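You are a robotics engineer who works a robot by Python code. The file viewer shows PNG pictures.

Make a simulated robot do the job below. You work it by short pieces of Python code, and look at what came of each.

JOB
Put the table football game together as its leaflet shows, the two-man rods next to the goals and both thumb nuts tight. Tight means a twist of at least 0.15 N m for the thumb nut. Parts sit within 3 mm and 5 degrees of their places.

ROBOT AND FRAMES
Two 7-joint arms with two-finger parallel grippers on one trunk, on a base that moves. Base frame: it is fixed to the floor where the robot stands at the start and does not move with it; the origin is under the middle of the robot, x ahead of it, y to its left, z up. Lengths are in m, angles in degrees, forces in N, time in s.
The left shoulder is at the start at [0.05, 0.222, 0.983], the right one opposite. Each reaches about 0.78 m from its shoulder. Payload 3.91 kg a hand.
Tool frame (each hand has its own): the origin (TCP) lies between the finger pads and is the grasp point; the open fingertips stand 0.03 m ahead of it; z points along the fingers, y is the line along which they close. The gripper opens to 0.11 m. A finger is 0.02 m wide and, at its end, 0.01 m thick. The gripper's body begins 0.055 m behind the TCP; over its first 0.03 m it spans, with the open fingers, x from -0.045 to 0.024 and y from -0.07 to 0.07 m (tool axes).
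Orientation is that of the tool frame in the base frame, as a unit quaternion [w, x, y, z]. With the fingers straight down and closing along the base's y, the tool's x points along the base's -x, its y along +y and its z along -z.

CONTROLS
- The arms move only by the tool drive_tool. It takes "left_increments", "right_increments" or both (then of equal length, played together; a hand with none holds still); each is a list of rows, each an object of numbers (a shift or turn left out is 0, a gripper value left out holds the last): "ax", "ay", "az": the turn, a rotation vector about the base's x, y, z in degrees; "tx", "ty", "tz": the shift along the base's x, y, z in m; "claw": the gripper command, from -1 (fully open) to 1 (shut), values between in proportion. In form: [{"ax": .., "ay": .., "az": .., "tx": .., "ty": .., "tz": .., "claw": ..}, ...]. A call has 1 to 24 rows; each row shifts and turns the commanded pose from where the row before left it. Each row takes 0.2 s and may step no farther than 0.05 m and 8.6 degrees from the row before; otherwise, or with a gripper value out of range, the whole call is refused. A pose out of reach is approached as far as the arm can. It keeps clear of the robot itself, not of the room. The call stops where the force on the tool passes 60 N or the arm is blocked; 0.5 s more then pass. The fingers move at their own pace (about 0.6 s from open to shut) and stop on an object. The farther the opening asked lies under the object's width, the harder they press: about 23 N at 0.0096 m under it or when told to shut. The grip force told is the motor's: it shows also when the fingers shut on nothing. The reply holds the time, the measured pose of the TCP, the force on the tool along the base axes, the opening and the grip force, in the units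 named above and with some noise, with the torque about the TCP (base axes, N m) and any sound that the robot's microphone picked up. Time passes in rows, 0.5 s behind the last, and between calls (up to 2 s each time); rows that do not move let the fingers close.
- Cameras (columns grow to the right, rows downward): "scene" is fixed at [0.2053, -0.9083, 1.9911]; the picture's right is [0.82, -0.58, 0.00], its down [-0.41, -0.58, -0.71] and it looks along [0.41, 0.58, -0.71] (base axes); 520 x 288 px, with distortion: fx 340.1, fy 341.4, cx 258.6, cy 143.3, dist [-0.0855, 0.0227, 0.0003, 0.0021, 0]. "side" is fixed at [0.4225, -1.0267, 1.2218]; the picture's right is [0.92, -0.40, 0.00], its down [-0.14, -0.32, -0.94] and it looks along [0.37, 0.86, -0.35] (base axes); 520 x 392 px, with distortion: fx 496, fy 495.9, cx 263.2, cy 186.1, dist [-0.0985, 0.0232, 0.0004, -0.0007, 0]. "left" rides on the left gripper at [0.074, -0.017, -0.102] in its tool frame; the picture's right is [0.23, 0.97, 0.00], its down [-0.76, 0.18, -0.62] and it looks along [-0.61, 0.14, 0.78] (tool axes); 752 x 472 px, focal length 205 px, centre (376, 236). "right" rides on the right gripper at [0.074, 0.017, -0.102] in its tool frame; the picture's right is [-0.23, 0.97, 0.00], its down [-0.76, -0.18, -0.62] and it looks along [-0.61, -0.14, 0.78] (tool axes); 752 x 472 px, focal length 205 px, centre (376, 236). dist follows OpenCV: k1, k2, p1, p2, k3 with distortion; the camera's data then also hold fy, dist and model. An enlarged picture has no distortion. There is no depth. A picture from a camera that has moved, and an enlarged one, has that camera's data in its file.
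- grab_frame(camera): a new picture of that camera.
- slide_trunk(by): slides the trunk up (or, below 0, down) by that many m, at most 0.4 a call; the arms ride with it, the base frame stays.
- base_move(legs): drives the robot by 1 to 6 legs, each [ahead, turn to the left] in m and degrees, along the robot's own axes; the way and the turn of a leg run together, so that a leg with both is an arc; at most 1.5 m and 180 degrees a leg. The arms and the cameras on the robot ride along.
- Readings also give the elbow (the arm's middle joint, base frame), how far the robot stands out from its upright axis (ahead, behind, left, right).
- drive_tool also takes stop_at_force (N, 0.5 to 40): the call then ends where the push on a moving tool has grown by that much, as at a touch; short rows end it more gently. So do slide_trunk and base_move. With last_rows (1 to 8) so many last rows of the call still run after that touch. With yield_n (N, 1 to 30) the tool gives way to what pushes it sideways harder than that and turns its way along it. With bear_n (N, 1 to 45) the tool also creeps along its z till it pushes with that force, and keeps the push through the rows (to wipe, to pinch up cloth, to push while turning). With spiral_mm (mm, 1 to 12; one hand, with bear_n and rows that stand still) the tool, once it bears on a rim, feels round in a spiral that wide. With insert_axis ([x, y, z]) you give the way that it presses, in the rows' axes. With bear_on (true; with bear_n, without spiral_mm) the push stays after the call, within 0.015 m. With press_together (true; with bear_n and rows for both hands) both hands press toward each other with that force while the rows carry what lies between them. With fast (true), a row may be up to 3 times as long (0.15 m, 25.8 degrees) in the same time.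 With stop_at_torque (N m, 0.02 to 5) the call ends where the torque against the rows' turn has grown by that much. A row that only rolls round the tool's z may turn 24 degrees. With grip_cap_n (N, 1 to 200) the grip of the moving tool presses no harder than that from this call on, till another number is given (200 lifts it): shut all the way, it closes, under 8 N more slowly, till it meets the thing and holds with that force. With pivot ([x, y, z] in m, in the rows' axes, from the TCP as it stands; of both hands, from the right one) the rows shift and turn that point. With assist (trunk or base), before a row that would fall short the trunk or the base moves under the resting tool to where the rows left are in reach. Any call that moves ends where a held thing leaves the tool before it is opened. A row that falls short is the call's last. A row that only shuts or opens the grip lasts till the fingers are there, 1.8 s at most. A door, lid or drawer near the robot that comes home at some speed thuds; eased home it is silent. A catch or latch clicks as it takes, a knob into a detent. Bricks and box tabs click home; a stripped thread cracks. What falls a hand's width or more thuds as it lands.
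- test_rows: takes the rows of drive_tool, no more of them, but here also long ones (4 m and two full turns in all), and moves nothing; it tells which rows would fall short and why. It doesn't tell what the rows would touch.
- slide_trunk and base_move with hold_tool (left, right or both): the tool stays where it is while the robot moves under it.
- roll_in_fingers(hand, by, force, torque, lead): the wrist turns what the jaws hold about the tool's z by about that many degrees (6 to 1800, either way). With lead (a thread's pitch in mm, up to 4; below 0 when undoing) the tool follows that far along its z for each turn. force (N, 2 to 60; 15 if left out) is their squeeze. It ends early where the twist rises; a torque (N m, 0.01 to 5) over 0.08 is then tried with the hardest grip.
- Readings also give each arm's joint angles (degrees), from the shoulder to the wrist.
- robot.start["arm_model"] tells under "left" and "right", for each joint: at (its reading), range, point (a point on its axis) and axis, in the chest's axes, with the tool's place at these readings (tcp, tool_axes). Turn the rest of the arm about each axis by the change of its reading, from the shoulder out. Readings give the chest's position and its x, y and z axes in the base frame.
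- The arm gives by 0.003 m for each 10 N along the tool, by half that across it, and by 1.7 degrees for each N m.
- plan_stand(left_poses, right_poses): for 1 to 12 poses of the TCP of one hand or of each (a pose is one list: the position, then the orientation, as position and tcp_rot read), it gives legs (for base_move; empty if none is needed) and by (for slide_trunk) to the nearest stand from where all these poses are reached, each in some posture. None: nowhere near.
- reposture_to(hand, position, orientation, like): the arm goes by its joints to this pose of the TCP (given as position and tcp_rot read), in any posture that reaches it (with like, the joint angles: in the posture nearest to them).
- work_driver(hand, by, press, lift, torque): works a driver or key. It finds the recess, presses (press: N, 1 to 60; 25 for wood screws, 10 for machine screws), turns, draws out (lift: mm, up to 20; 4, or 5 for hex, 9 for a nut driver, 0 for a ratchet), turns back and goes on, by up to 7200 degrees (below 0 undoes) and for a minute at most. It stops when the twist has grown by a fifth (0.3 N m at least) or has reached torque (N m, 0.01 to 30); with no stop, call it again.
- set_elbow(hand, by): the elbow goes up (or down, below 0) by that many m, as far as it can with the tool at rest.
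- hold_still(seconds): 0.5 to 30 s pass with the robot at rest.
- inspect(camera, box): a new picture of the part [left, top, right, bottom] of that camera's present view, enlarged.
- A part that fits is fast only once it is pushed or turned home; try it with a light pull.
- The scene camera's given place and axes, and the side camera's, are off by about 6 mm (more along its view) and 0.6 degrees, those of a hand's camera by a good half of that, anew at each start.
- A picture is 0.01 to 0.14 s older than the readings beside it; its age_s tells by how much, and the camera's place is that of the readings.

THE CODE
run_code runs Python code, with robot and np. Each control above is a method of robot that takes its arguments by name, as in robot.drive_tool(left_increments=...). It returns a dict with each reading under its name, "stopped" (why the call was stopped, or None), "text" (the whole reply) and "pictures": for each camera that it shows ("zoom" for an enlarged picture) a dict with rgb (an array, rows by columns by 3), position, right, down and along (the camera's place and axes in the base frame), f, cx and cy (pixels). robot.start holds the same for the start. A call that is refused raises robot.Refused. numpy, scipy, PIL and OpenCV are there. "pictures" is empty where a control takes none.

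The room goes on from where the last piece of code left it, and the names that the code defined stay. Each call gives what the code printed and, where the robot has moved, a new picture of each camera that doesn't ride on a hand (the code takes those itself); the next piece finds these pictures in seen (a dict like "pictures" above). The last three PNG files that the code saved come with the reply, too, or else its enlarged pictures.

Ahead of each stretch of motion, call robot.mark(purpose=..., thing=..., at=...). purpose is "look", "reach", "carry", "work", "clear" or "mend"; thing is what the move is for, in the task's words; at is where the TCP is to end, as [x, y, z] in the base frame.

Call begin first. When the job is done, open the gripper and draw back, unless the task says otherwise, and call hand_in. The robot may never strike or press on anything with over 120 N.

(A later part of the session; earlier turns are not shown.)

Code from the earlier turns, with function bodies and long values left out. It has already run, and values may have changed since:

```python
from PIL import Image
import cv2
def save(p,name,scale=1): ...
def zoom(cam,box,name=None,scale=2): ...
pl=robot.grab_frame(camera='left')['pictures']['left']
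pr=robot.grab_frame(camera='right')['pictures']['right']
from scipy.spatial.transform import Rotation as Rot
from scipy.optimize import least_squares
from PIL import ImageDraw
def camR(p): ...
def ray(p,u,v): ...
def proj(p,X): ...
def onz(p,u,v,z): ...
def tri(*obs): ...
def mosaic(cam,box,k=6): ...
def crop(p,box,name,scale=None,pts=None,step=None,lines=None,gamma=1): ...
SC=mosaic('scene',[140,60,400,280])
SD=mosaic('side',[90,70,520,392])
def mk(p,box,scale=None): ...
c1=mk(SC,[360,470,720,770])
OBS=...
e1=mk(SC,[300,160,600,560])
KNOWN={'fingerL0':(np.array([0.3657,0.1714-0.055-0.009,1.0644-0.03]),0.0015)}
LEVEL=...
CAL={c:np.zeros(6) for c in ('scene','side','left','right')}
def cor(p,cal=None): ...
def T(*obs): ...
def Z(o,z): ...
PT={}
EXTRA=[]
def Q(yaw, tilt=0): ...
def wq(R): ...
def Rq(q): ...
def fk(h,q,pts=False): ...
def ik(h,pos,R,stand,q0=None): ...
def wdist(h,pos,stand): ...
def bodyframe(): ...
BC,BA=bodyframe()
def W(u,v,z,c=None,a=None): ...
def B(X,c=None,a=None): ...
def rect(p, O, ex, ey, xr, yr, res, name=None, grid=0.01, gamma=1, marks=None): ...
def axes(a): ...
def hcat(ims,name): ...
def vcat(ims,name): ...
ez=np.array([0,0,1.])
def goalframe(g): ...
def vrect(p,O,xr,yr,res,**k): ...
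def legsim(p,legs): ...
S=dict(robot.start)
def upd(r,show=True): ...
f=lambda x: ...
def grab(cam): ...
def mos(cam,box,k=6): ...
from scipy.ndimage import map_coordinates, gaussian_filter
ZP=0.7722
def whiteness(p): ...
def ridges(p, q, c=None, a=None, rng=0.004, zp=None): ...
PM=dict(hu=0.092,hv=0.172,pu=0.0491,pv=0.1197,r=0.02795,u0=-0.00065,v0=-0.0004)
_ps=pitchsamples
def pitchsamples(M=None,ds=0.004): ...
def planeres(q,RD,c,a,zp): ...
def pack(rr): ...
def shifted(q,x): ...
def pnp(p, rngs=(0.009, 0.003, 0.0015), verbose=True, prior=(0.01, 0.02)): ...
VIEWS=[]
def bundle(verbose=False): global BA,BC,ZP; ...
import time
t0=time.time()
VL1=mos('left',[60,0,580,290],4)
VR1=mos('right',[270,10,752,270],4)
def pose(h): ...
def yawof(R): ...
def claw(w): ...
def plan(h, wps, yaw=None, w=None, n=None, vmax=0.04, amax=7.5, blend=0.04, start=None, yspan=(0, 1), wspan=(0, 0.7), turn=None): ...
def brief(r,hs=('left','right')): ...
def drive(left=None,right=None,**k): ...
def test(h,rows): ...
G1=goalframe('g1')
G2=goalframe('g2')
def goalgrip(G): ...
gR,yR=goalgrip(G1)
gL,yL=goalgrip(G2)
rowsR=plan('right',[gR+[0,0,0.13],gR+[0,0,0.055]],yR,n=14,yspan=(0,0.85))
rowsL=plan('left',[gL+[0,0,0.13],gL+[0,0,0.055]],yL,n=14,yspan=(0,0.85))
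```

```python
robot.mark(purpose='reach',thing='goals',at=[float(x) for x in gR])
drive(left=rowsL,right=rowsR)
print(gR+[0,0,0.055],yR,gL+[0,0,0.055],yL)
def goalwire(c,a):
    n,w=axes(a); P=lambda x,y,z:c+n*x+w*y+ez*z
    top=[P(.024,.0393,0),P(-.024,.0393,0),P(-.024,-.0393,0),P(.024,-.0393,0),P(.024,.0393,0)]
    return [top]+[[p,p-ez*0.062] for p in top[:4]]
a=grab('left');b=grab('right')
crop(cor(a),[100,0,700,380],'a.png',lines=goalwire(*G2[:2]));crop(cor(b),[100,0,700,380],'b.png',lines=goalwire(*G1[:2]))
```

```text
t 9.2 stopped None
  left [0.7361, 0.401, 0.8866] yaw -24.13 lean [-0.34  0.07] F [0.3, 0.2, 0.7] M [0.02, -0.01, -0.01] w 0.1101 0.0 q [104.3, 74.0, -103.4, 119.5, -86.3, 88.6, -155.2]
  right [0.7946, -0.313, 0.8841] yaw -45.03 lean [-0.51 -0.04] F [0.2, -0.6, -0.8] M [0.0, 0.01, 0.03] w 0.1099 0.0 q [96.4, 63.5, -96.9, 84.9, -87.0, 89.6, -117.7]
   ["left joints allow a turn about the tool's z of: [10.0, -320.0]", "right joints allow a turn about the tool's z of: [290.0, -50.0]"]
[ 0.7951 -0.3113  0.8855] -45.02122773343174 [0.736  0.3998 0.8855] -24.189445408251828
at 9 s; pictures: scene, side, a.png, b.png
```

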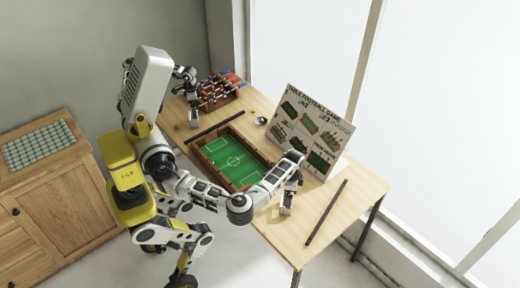

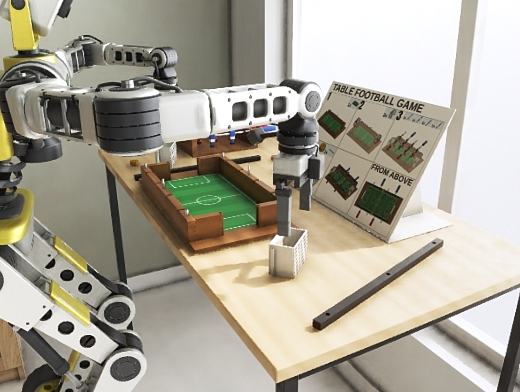

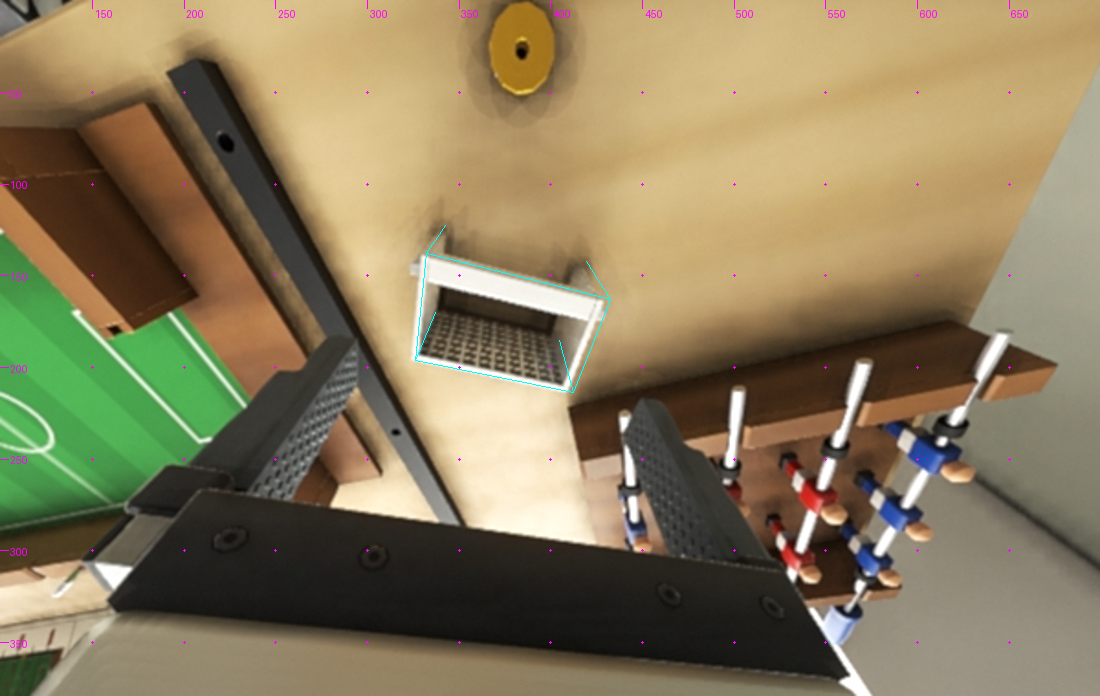

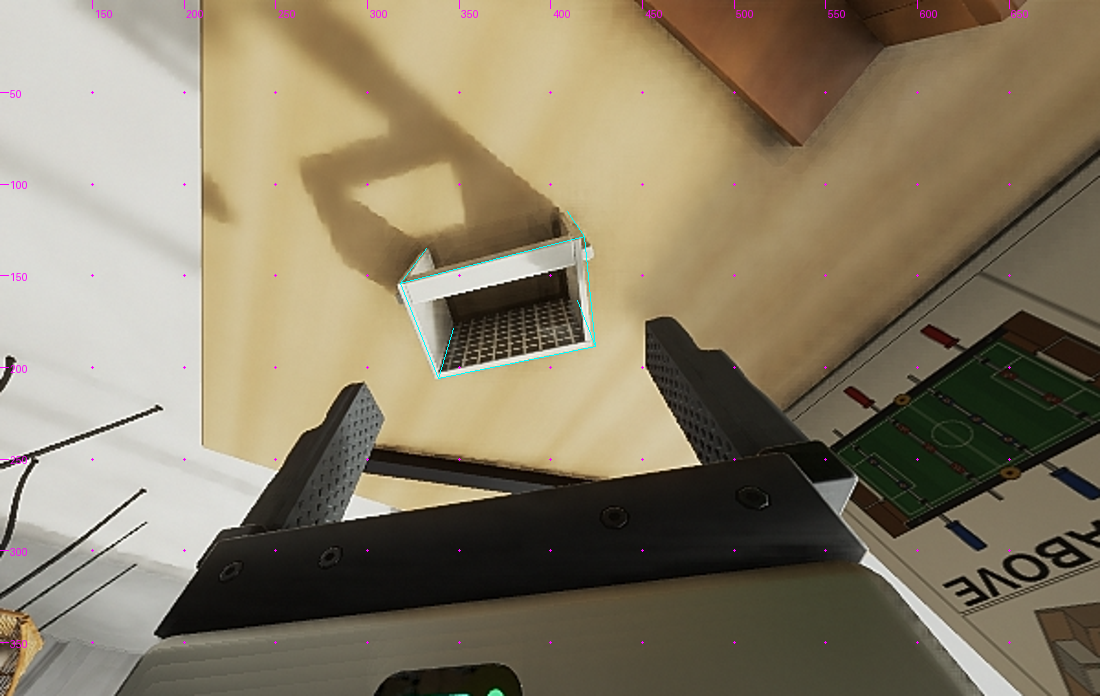

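```python
VL2=mos('left',[100,0,690,330],4);VR2=mos('right',[250,0,600,260],4)
VL2['S']=dict(S);VR2['S']=dict(S)
SHEET={}
def sheet(p,items,name,half=18,cell=220,cols=6,q=None,gamma=1):
    q=q or cor(p); ims=[]; SHEET[name]=[]
    rgb=p['rgb'] if gamma==1 else (255*(p['rgb']/255.)**gamma).astype(np.uint8)
    for it in items:
        k,X=(it,PT[it]) if isinstance(it,str) else it
        u,v=proj(q,X)[0]; s=cell/(2*half)
        M=np.array([[s,0,cell/2-s*u-0.5],[0,s,cell/2-s*v-0.5]])
        im=Image.fromarray(cv2.warpAffine(rgb,M,(cell,cell),flags=cv2.INTER_CUBIC)); d=ImageDraw.Draw(im); c=cell/2
        for a,b in((4,12),(-12,-4)): d.line([c+a,c,c+b,c],fill=(255,0,255)); d.line([c,c+a,c,c+b],fill=(255,0,255))
        d.rectangle([0,0,cell-1,cell-1],outline=(0,0,0)); d.text((4,3),k,fill=(255,0,255)); 
        i=len(ims); SHEET[name].append((k,p,u,v,s,(i%cols)*cell+c,(i//cols)*cell+c)); ims.append(im)
    return vcat([hcat(ims[i:i+cols],None) for i in range(0,len(ims),cols)],name)
def picks(name,add=True,**kw):
    out={}
    for k,p,u,v,s,cx,cy in SHEET[name]:
        if k in kw:
            out[k]=(p,u+(kw[k][0]-cx)/s,v+(kw[k][1]-cy)/s)
            if add: OBS.setdefault(k,[]).append(out[k])
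    return out
def tool(h,x,y,z,St=None):
    St=St or S; return np.array(St[h+'_position'])+Rq(St[h+'_tcp_rot']).apply([x,y,z])
PT['r2M']=Z(e1(616,796),PT['r2F'][2]);PT['r2N']=Z(c1(150,392),PT['r2F'][2]);OBS['r2M']=[e1(616,796)];OBS['r2N']=[c1(150,392)];LEVEL[4]+=['r2M','r2N']
sheet(VL2,['g2FF','g2BF','g2BN','g2FN','nut1','r2M','r2N','wLNo','wLN','tB','tC','tD','hD1','hD2','hC1','hC2','hD3'],'a.png',half=28)
sheet(VR2,['g1FF','g1BF','g1BN','g1FN','baseRF'],'b.png',half=28)
SD4=mos('side',[250,150,337,260]);SC4=mos('scene',[170,75,230,130]);SC5=mos('scene',[255,160,342,215])
def fingerwire(h,St=None):
    St=St or S; w=St[h+'_gripper_width']/2
    return [[tool(h,x,s*(w+y),z,St) for x,y,z in[(-.01,0,0),(-.01,0,.03),(.01,0,.03),(.01,0,0),(.01,0,.03),(.01,.01,.03),(-.01,.01,.03),(-.01,0,.03)]] for s in(-1,1)]
def around(p,X,half,name=None,**k):
    u,v=proj(p,X)[0]; hx,hy=(half,half) if np.isscalar(half) else half; return crop(p,[u-hx,v-hy,u+hx,v+hy],name,**k)
hcat([around(cor(SD4),tool('right',0,0,.01),150,scale=2.4,lines=fingerwire('right')),around(cor(SC4),tool('left',0,0,.01),90,scale=4,lines=fingerwire('left'))],'c.png')
```

```text
at 9 s; pictures: a.png, b.png, c.png
```

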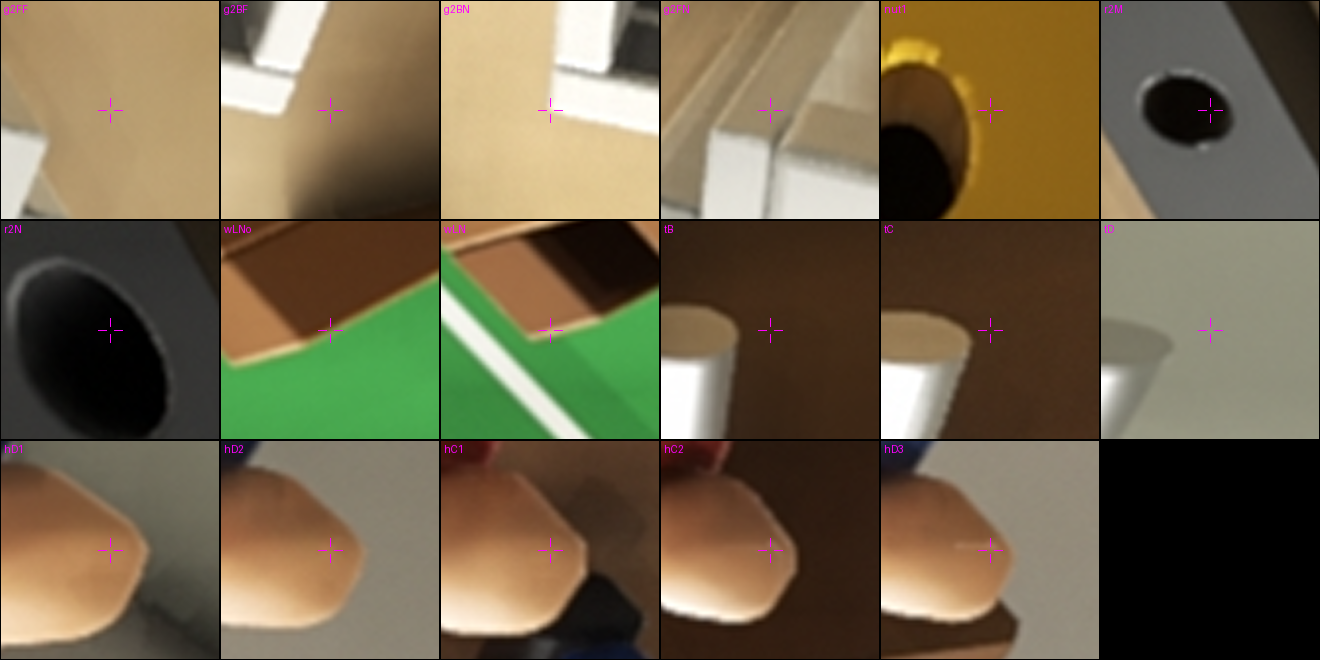

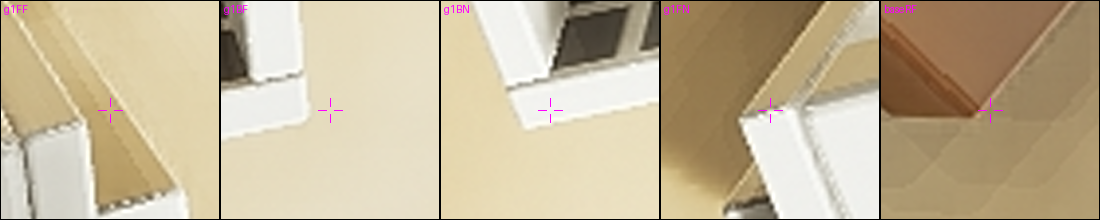

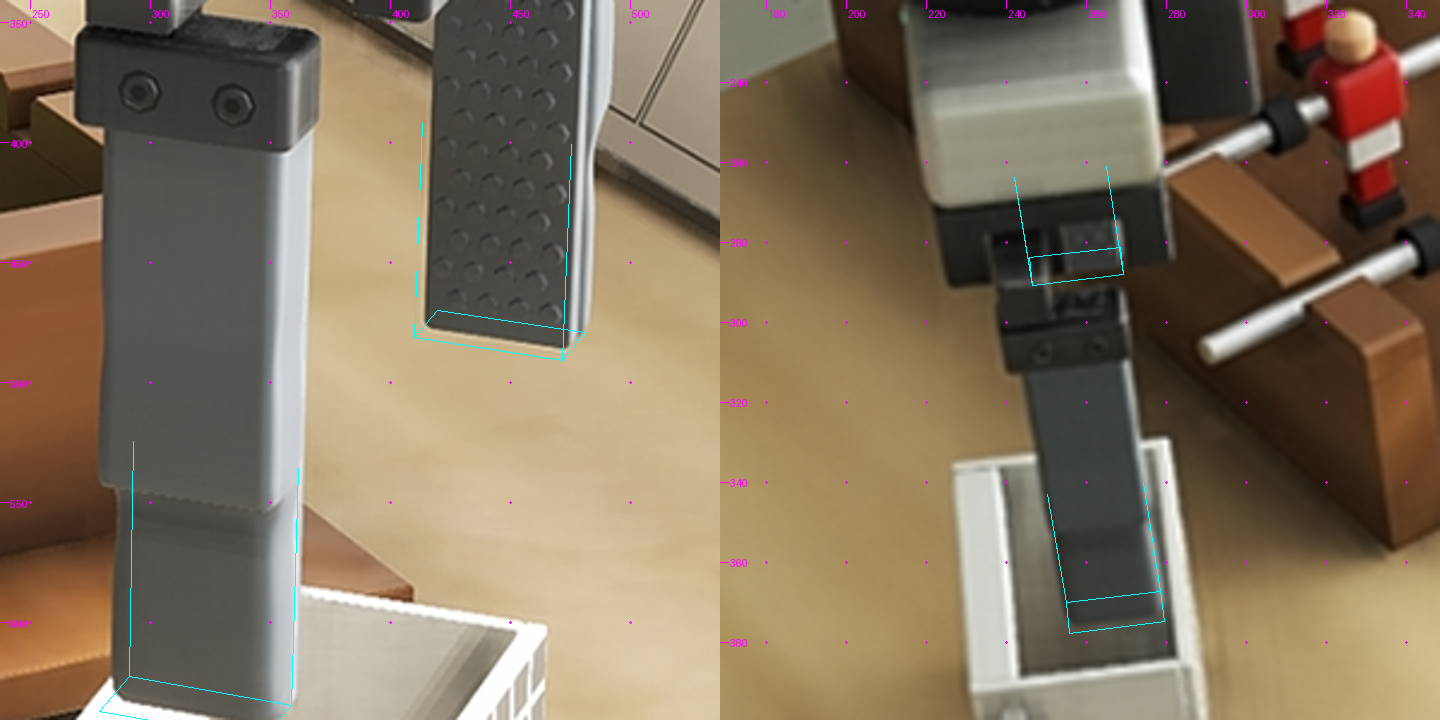

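```python
picks('a.png',g2FF=(47,137),g2BF=(282,115),g2BN=(551,112),g2FN=(710,131),r2M=(1187,109),r2N=(88,350),wLN=(530,340))
picks('b.png',g1FF=(82,119),g1BF=(308,121),g1BN=(525,130),g1FN=(741,118),baseRF=(975,117))
sheet(VL2,['nut1','wLNo','tB','tC','tD','hD1','hD2','hC1','hC2','hD3'],'a.png',half=60)
def toolcam(p,St,h):
    # the camera's given place in the tool frame
    R=Rq(St[h+'_tcp_rot']); return R.inv().apply(np.array(p['position'])-St[h+'_position']),R.inv().apply(camR(p))
for p,h,St in((pl,'left',robot.start),(VL2,'left',S),(pr,'right',robot.start),(VR2,'right',S)): print(h,*toolcam(p,St,h))
hcat([around(cor(VL2),tool('left',0,s*.055,.02),110,scale=3,lines=fingerwire('left'),gamma=.6) for s in(-1,1)],'b.png')
hcat([around(cor(VR2),tool('right',0,s*.055,.02),110,scale=3,lines=fingerwire('right'),gamma=.6) for s in(-1,1)],'c.png')
```

```text
left [ 0.0758 -0.0161 -0.1031] [[ 0.2279  0.9736  0.0021]
 [-0.7603  0.1793 -0.6243]
 [-0.6083  0.1406  0.7812]]
left [ 0.0741 -0.018  -0.1007] [[ 0.2256  0.9743 -0.0007]
 [-0.761   0.1758 -0.6245]
 [-0.6083  0.1415  0.781 ]]
right [ 0.0728  0.0173 -0.1029] [[-0.2279  0.9736  0.0006]
 [-0.7611 -0.1777 -0.6238]
 [-0.6073 -0.1426  0.7816]]
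right [ 0.074   0.0177 -0.1029] [[-0.2268  0.974   0.0003]
 [-0.7611 -0.1771 -0.624 ]
 [-0.6077 -0.1418  0.7814]]
at 9 s; pictures: a.png, b.png, c.png
```

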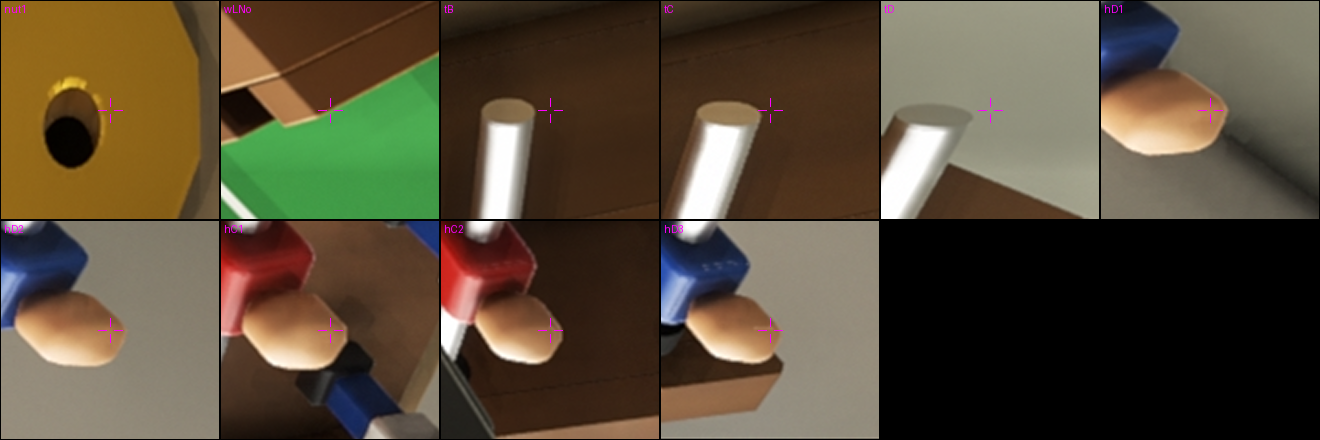

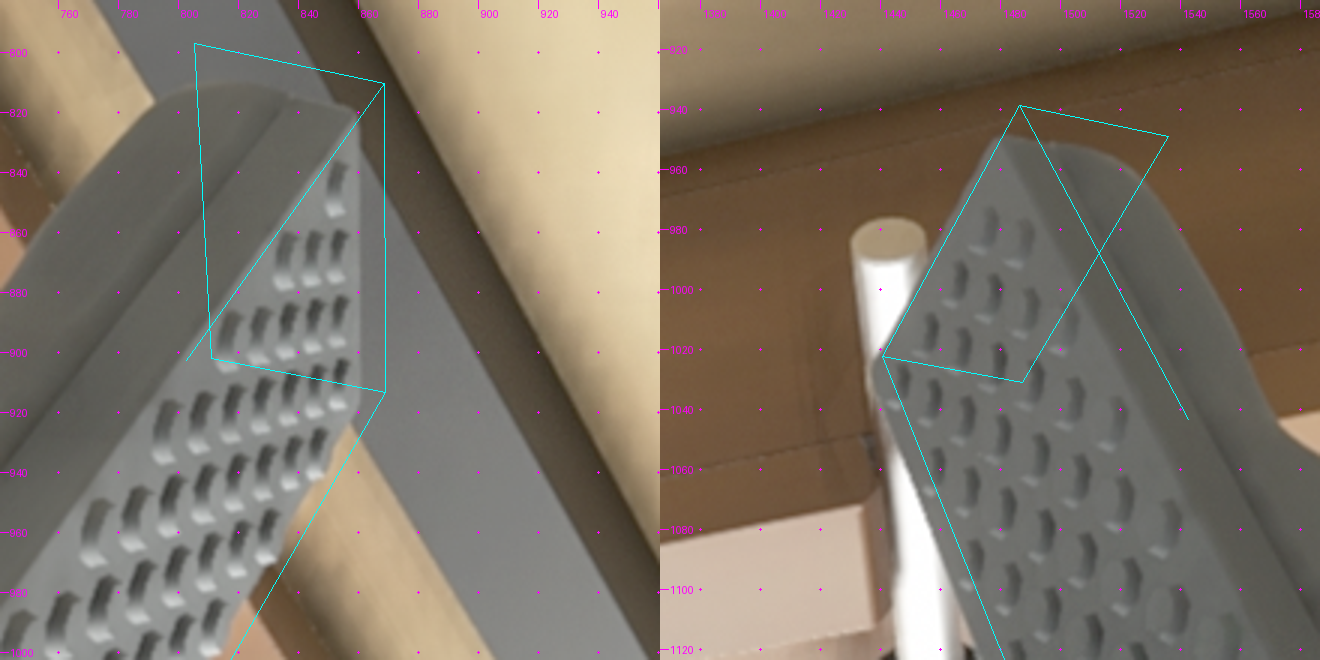

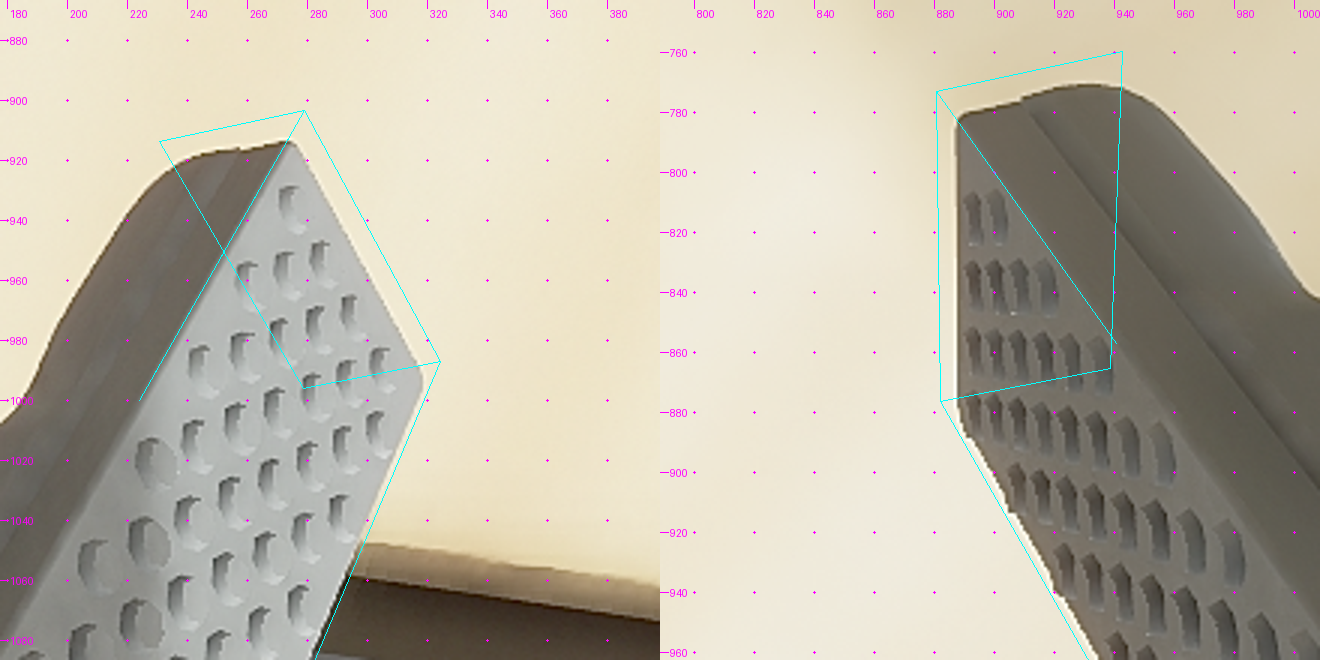

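```python
picks('a.png',nut1=(73,125),wLNo=(286,126),tB=(508,111),tC=(728,114),tD=(934,117),hD1=(1163,112),hD2=(70,329),hC1=(295,331),hC2=(519,329),hD3=(733,328))
def mount(h):
    s=1 if h=='left' else -1; a=np.radians(13.12); b=np.radians(38.62)
    r=np.array([s*np.sin(a),np.cos(a),0]); al=np.array([-np.cos(a)*np.sin(b),s*np.sin(a)*np.sin(b),np.cos(b)])
    return np.array([0.0742,-s*0.0172,-0.1023]),np.array([r,np.cross(al,r),al])
def incam(p):
    # the picture with its camera given in the tool frame
    t,R=mount(p['cam']); q={k:p[k] for k in('f','cx','cy','rgb','cam')}; q['position']=t; q['right'],q['down'],q['along']=R; return q
print(mount('left'),mount('right'))
OBS['fing']=[];KNOWN['fing']=(np.array([0.01,0.055,0.0293]),np.array([0.0005,0.0004,0.0008]))
FO=[(VL2,[(1,-1,860.5,817.8),(-1,-1,860.5,919.2),(1,1,1479.8,947.8),(-1,1,1436.2,1026.8)]),(VR2,[(1,-1,274.5,912.5),(-1,-1,319.5,994.2),(1,1,887.2,780.5),(-1,1,887.8,881.8)])]
FOq=[({k:v for k,v in incam(p).items() if k!='rgb'},np.array(l)) for p,l in FO]
S9=dict(S); SD4q={k:SD4[k] for k in('position','right','down','along','f','cx','cy')}
def fres(D,cal):
    r=[]
    for q,l in FOq: r.append((proj(shifted(q,cal[q['cam']]),np.c_[l[:,:2],np.ones(4)]*D['fing'])-l[:,2:]).ravel()/1.2)
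    r.append((proj(shifted(SD4q,cal['side']),[tool('right',*(D['fing']*[s,1,1]),St=S9) for s in(1,-1)])-[[414.4,476.9],[474.4,486.5]]).ravel()/3)
    return np.concatenate(r)
EXTRA[:]=[fres]
KNOWN['fingerL0']=(np.array([0.3657,0.1714-0.055-0.008,1.0644-0.029]),0.002)
VL2['sig']=1.8;VR2['sig']=1.8
t0=time.time();bundle();print(time.time()-t0,PT['fing'],fres(PT,CAL))
G1=goalframe('g1');G2=goalframe('g2');print(G1,G2)
for p,h,g in((VL2,'left','g2'),(VR2,'right','g1')):
    q=cor(incam(p)); zt=S[h+'_position'][2]-0.8225
    print(h,[onz(q,o[1],o[2],zt) for k in('FF','BF','BN','FN') for o in OBS[g+k] if o[0] is p])
crop(cor(VL2),[900,550,1500,1000],'a.png',lines=goalwire(*G2[:2]))
```

```text
(array([ 0.0742, -0.0172, -0.1023]), array([[ 0.227 ,  0.9739,  0.    ],
       [-0.7609,  0.1773, -0.6242],
       [-0.6079,  0.1417,  0.7813]])) (array([ 0.0742,  0.0172, -0.1023]), array([[-0.227 ,  0.9739,  0.    ],
       [-0.7609, -0.1773, -0.6242],
       [-0.6079, -0.1417,  0.7813]]))
cost 79.2 n 1752 body [0.745  0.0443] 2.897 0.7726 sd [0.4086 0.372  0.9705 0.8328]
scene [-0.37  0.96 -2.89] [ 0.27  -0.513 -0.247] sd [1.4 1.3 1. ]
side [-0.12  1.24 -0.08] [ 0.15  -0.003 -0.065] sd [1.  0.8 0.8]
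left [ 0.91 -5.1   0.36] [-0.258 -0.257 -0.018] sd [0.3 0.5 0.8]
right [ 1.9   0.21 -0.89] [ 0.236  0.202 -0.059] sd [0.4 0.5 0.8]
big: [('wLNo', 'left', array([ 1. , -3.4]))]
  jit left [-0.21  0.1   0.23] [-0.02  0.05  0.05]
  jit right [-0.43 -0.02 -0.16] [0.05 0.11 0.01]
  jit right [ 0.06 -0.29  0.24] [-0.03  0.01  0.  ]
  jit left [ 0.82  0.19 -0.7 ] [ 0.01 -0.23 -0.03]
12.466466426849365 [0.0098 0.0556 0.029 ] [-0.1886  0.4828  0.5637 -0.9359 -0.2594 -0.6728 -0.4827  0.6531  0.08   -0.1119 -0.0526  0.1694  0.2072  0.0003  0.1187  0.2247 -0.288  -0.3222 -0.2342
 -0.4146]
(array([ 0.7872, -0.3045,  0.8223]), np.float64(135.00821676697043), np.float64(0.0782412758268705), np.float64(0.04751656068730405)) (array([0.7262, 0.4039, 0.8221]), np.float64(155.57713710693284), np.float64(0.07827101260969534), np.float64(0.047934454135780076))
left [array([0.0329, 0.0373, 0.0641]), array([-0.0148,  0.0371,  0.0641]), array([-0.0143, -0.0413,  0.0641]), array([ 0.0334, -0.041 ,  0.0641])]
right [array([0.0349, 0.0396, 0.0616]), array([-0.013 ,  0.0399,  0.0616]), array([-0.0129, -0.0383,  0.0616]), array([ 0.0348, -0.0384,  0.0616])]
at 9 s; pictures: a.png
```

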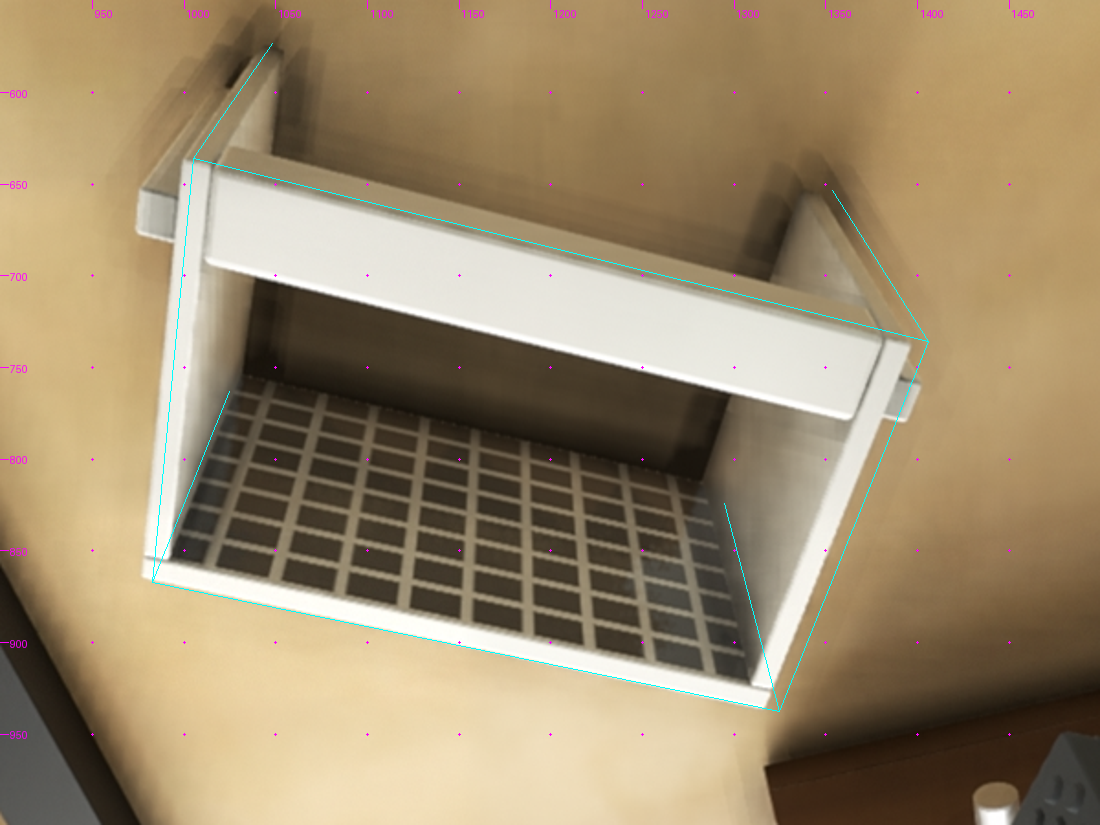

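```python
q=cor(incam(VL2)); print('rib',[onz(q,u,v,0.0641+0.006) for u,v in[(977,654),(975,677),(1401,760),(1395,779)]])
def hold(n,w=None): return [dict(tx=0.,**({} if w is None else dict(claw=claw(w)))) for _ in range(n)]
tL=tool('left',-0.0007,-0.002,0.0561);tR=tool('right',0.001,0.0007,0.0536)
rowsL=plan('left',[tL],-24.42,n=5)+hold(3,0.068);rowsR=plan('right',[tR],-45.0,n=5)+hold(3,0.068)
robot.mark(purpose='reach',thing='goals',at=[float(x) for x in tR])
drive(left=rowsL,right=rowsR);print(tL,tR)
a=grab('left');b=grab('right')
crop(cor(a),[200,30,600,330],'a.png');crop(cor(b),[200,30,600,330],'b.png')
```

```text
rib [array([ 0.0277, -0.0457,  0.0701]), array([ 0.0233, -0.0458,  0.0701]), array([0.0269, 0.0422, 0.0701]), array([0.0228, 0.0425, 0.0701])]
t 11.5 stopped None
  left [0.735, 0.3994, 0.8289] yaw -24.82 lean [ 0.2  -0.16] F [-1.2, 0.0, -0.1] M [-0.02, 0.0, 0.0] w 0.0776 22.7 q [99.8, 73.2, -109.8, 119.3, -92.7, 79.3, -154.9]
  right [0.794, -0.3108, 0.8338] yaw -45.03 lean [ 0.11 -0.04] F [0.4, -0.7, 0.6] M [-0.02, 0.05, -0.01] w 0.0675 0.0 q [90.6, 63.9, -98.1, 85.6, -89.2, 82.3, -117.3]
   ["left joints allow a turn about the tool's z of: [10.0, -320.0]", "right joints allow a turn about the tool's z of: [290.0, -50.0]"]
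[0.7356 0.399  0.8305] [ 0.7939 -0.3118  0.8305]
at 12 s; pictures: scene, side, a.png, b.png
```

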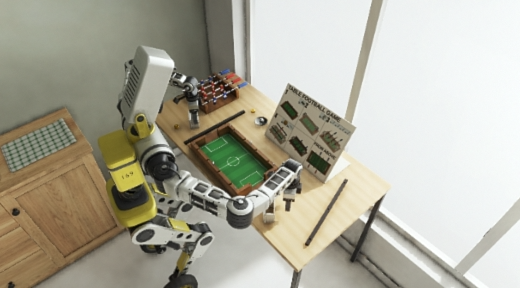

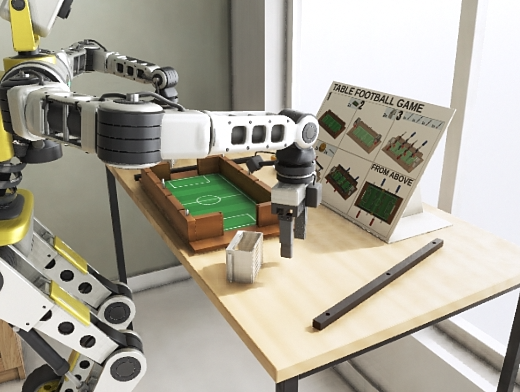

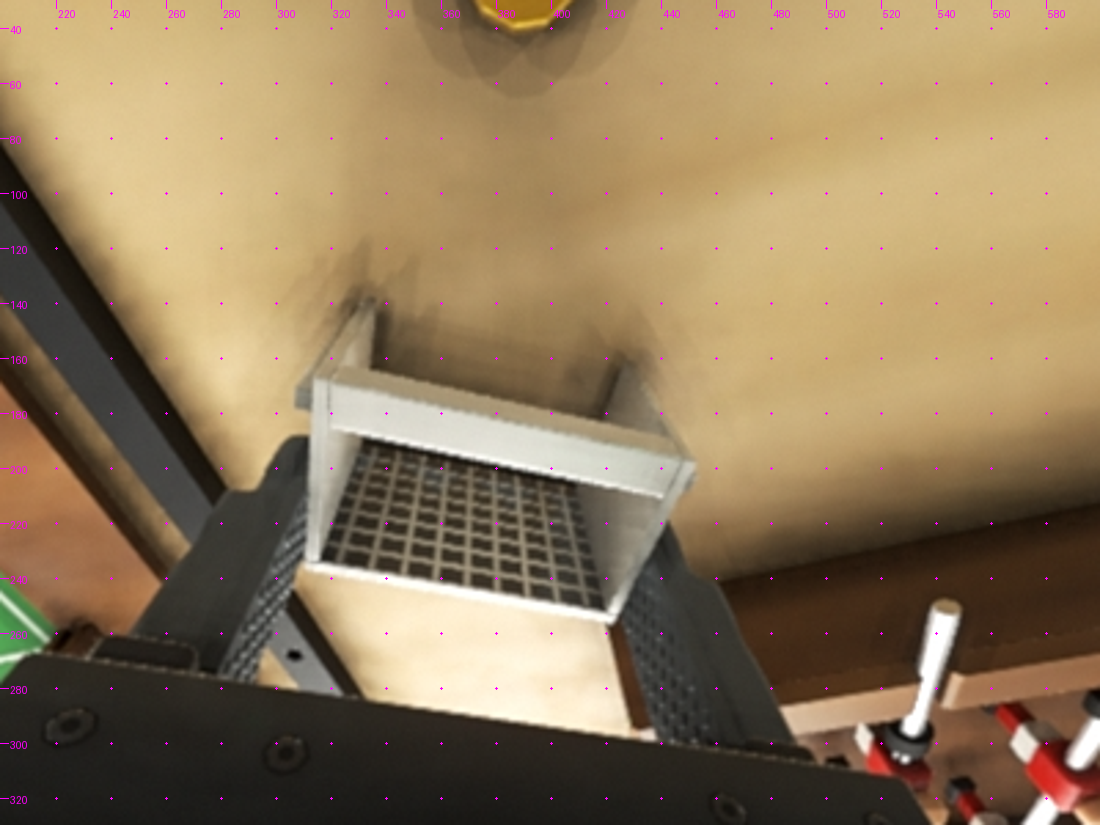

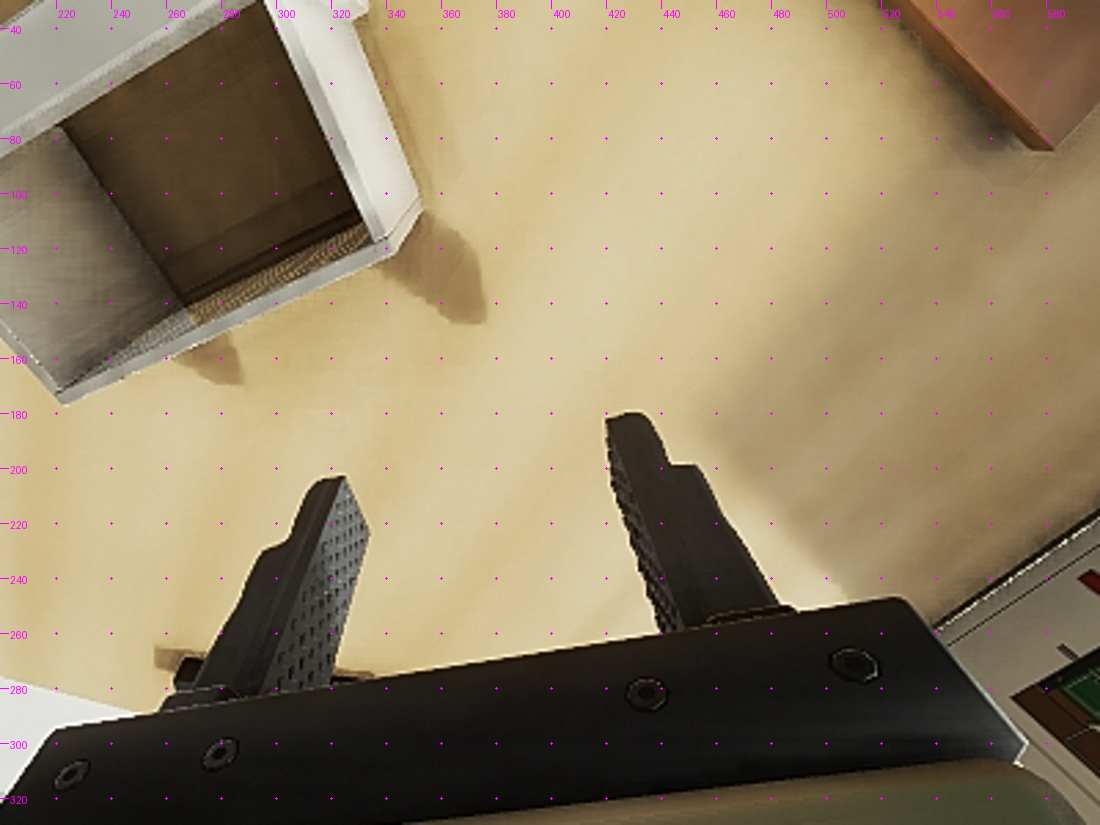

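```python
print(S['text'])
SD6=mos('side',[205,200,330,300]);SC6=mos('scene',[240,180,327,240])
crop(SD6,[100,100,900,740],'a.png');crop(SC6,[100,100,660,500],'b.png')
b=grab('right');crop(cor(b),[50,0,500,300],'c.png')
```

```text
t: 11.5
left_position: [0.735, 0.3994, 0.8289]
left_tcp_rot: [0.002, 0.215, 0.977, -0.001]
left_contact_force: [-1.2, 0.0, -0.1]
left_mean force: [0.28, -0.06, -0.11]
left_moment: [-0.02, 0.0, 0.0]
left_gripper_width: 0.0776
left_gripper_force: 22.7
left_joint angles: [99.8, 73.2, -109.8, 119.3, -92.7, 79.3, -154.9]
left_elbow: [0.536, 0.6036, 1.0735]
right_position: [0.794, -0.3108, 0.8338]
right_tcp_rot: [0.001, 0.383, 0.924, 0.0]
right_contact_force: [0.4, -0.7, 0.6]
right_mean force: [-0.11, -0.23, -0.17]
right_moment: [-0.02, 0.05, -0.01]
right_gripper_width: 0.0675
right_gripper_force: 0.0
right_joint angles: [90.6, 63.9, -98.1, 85.6, -89.2, 82.3, -117.3]
right_elbow: [0.5127, -0.3804, 1.0594]
left joints allow a turn about the tool's z of: [10.0, -320.0]
right joints allow a turn about the tool's z of: [290.0, -50.0]
trunk travel left (down, up): [-0.305, 0.177]
robot x, y, heading: [0.3513, 0.1162, -3.9]
stands out: [0.527, 0.293, 0.568, 0.54]
chest position: [0.3483, 0.1132, 1.0618]
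chest axes: [[0.9976, -0.069, 0.0], [0.069, 0.9976, 0.0], [0.0, 0.0, 1.0]]
at 12 s; pictures: a.png, b.png, c.png
```

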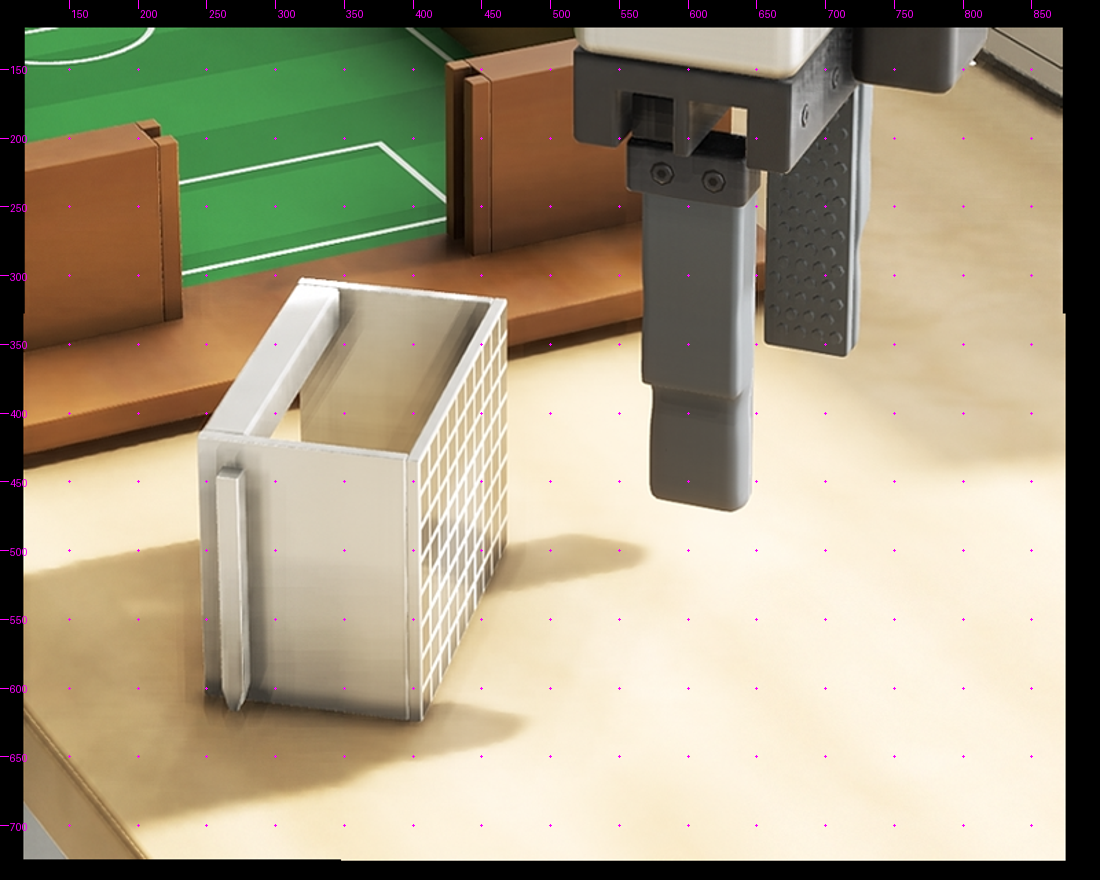

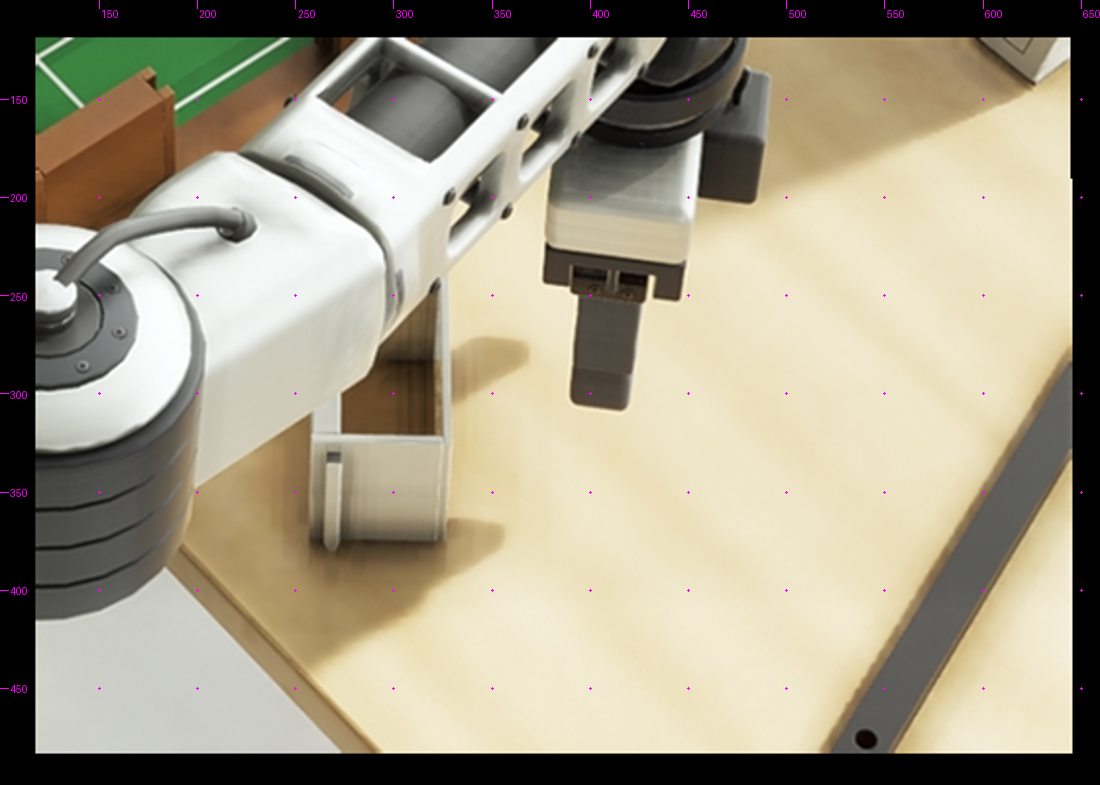

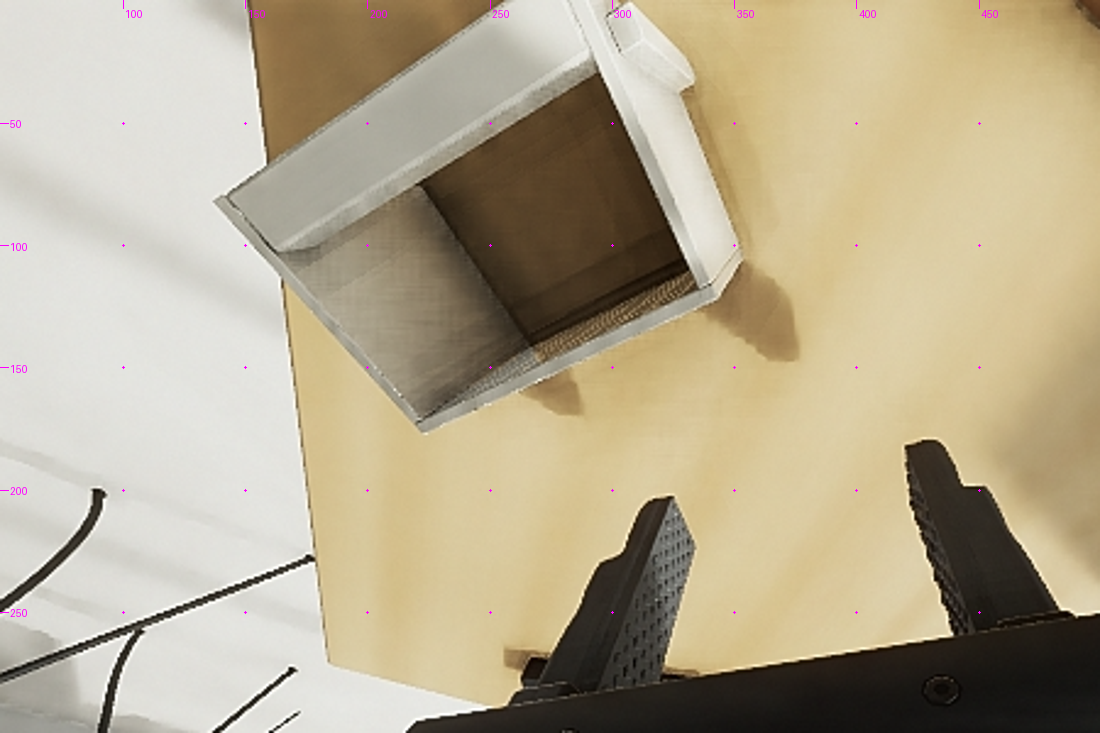

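```python
k6=mk(SD6,[100,100,900,740]);kb=mk(b,[50,0,500,300])
old=G1
for nm,xy in dict(FF=(300,278),BF=(507,300),BN=(419,458),FN=(198,432)).items(): PT['g3'+nm]=Z(k6(*xy),0.8223)
G1=goalframe('g3');print(G1,G1[0]-old[0])
def hq(p,St=None):
    # hand picture with its camera from the mean of the two pose readings
    St=St or p.get('S') or S; h=p['cam']; t,R=mount(h); Rt=Rq(St[h+'_tcp_rot']); q=dict(p)
    q['position']=(np.array(St[h+'_position'])+Rt.apply(t)+p['position'])/2
    M=Rot.from_matrix([camR(p),Rt.apply(R)]).mean().as_matrix(); q['right'],q['down'],q['along']=M
    return q
for nm,xy in dict(BF=(717,301),BN=(425,433),FN=(214,202)).items(): print(nm,PT['g3'+nm],onz(cor(hq(b)),*kb(*xy)[1:],0.8223))
gR,yR=goalgrip(G1);print(gR,yR)
p0=pose('right')[0]
rowsR=plan('right',[p0+[0,0,0.05],gR+[0,0,0.05],gR],yR,w=0.102,blend=0.025,vmax=0.025,yspan=(0,.7))
test('right',rowsR);print(np.cumsum([[r['tx'],r['ty'],r['tz']] for r in rowsR],0)+p0)
```

```text
(array([ 0.7091, -0.287 ,  0.8223]), np.float64(142.8847987424177), np.float64(0.07643118992605107), np.float64(0.04788196337872521)) [-0.0781  0.0175  0.    ]
BF [ 0.7512 -0.2711  0.8223] [ 0.7516 -0.2709  0.8223]
BN [ 0.7049 -0.3321  0.8223] [ 0.7052 -0.332   0.8223]
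FN [ 0.6671 -0.303   0.8223] [ 0.6671 -0.3043  0.8223]
[ 0.7171 -0.2931  0.8303] -37.1152012575823
right 9 every row is in reach
[[ 0.794  -0.3108  0.839 ]
 [ 0.794  -0.3108  0.8548]
 [ 0.7882 -0.3095  0.8769]
 [ 0.7666 -0.3045  0.8826]
 [ 0.7436 -0.2992  0.8815]
 [ 0.7226 -0.2943  0.8736]
 [ 0.7171 -0.2931  0.8513]
 [ 0.7171 -0.2931  0.8355]
 [ 0.7171 -0.2931  0.8303]]
at 12 s; pictures: scene, side
```

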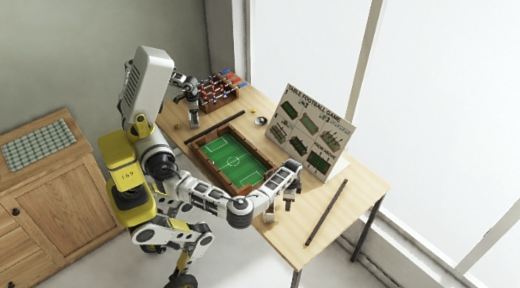

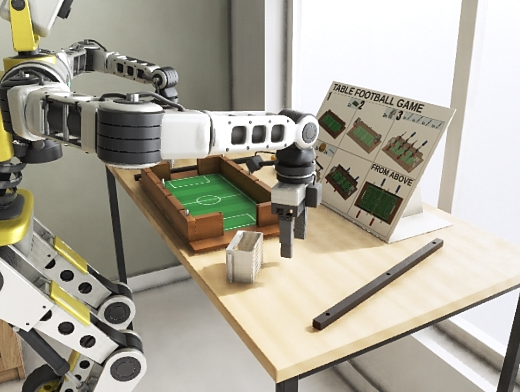

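```python
VR3=mos('right',[120,0,400,200],3)
crop(cor(hq(VR3)),[50,50,820,640],'a.png',lines=goalwire(*G1[:2]))
crop(cor(SD6),[200,270,520,650],'b.png',lines=goalwire(*G1[:2]))
```

```text
at 12 s; pictures: a.png, b.png
```

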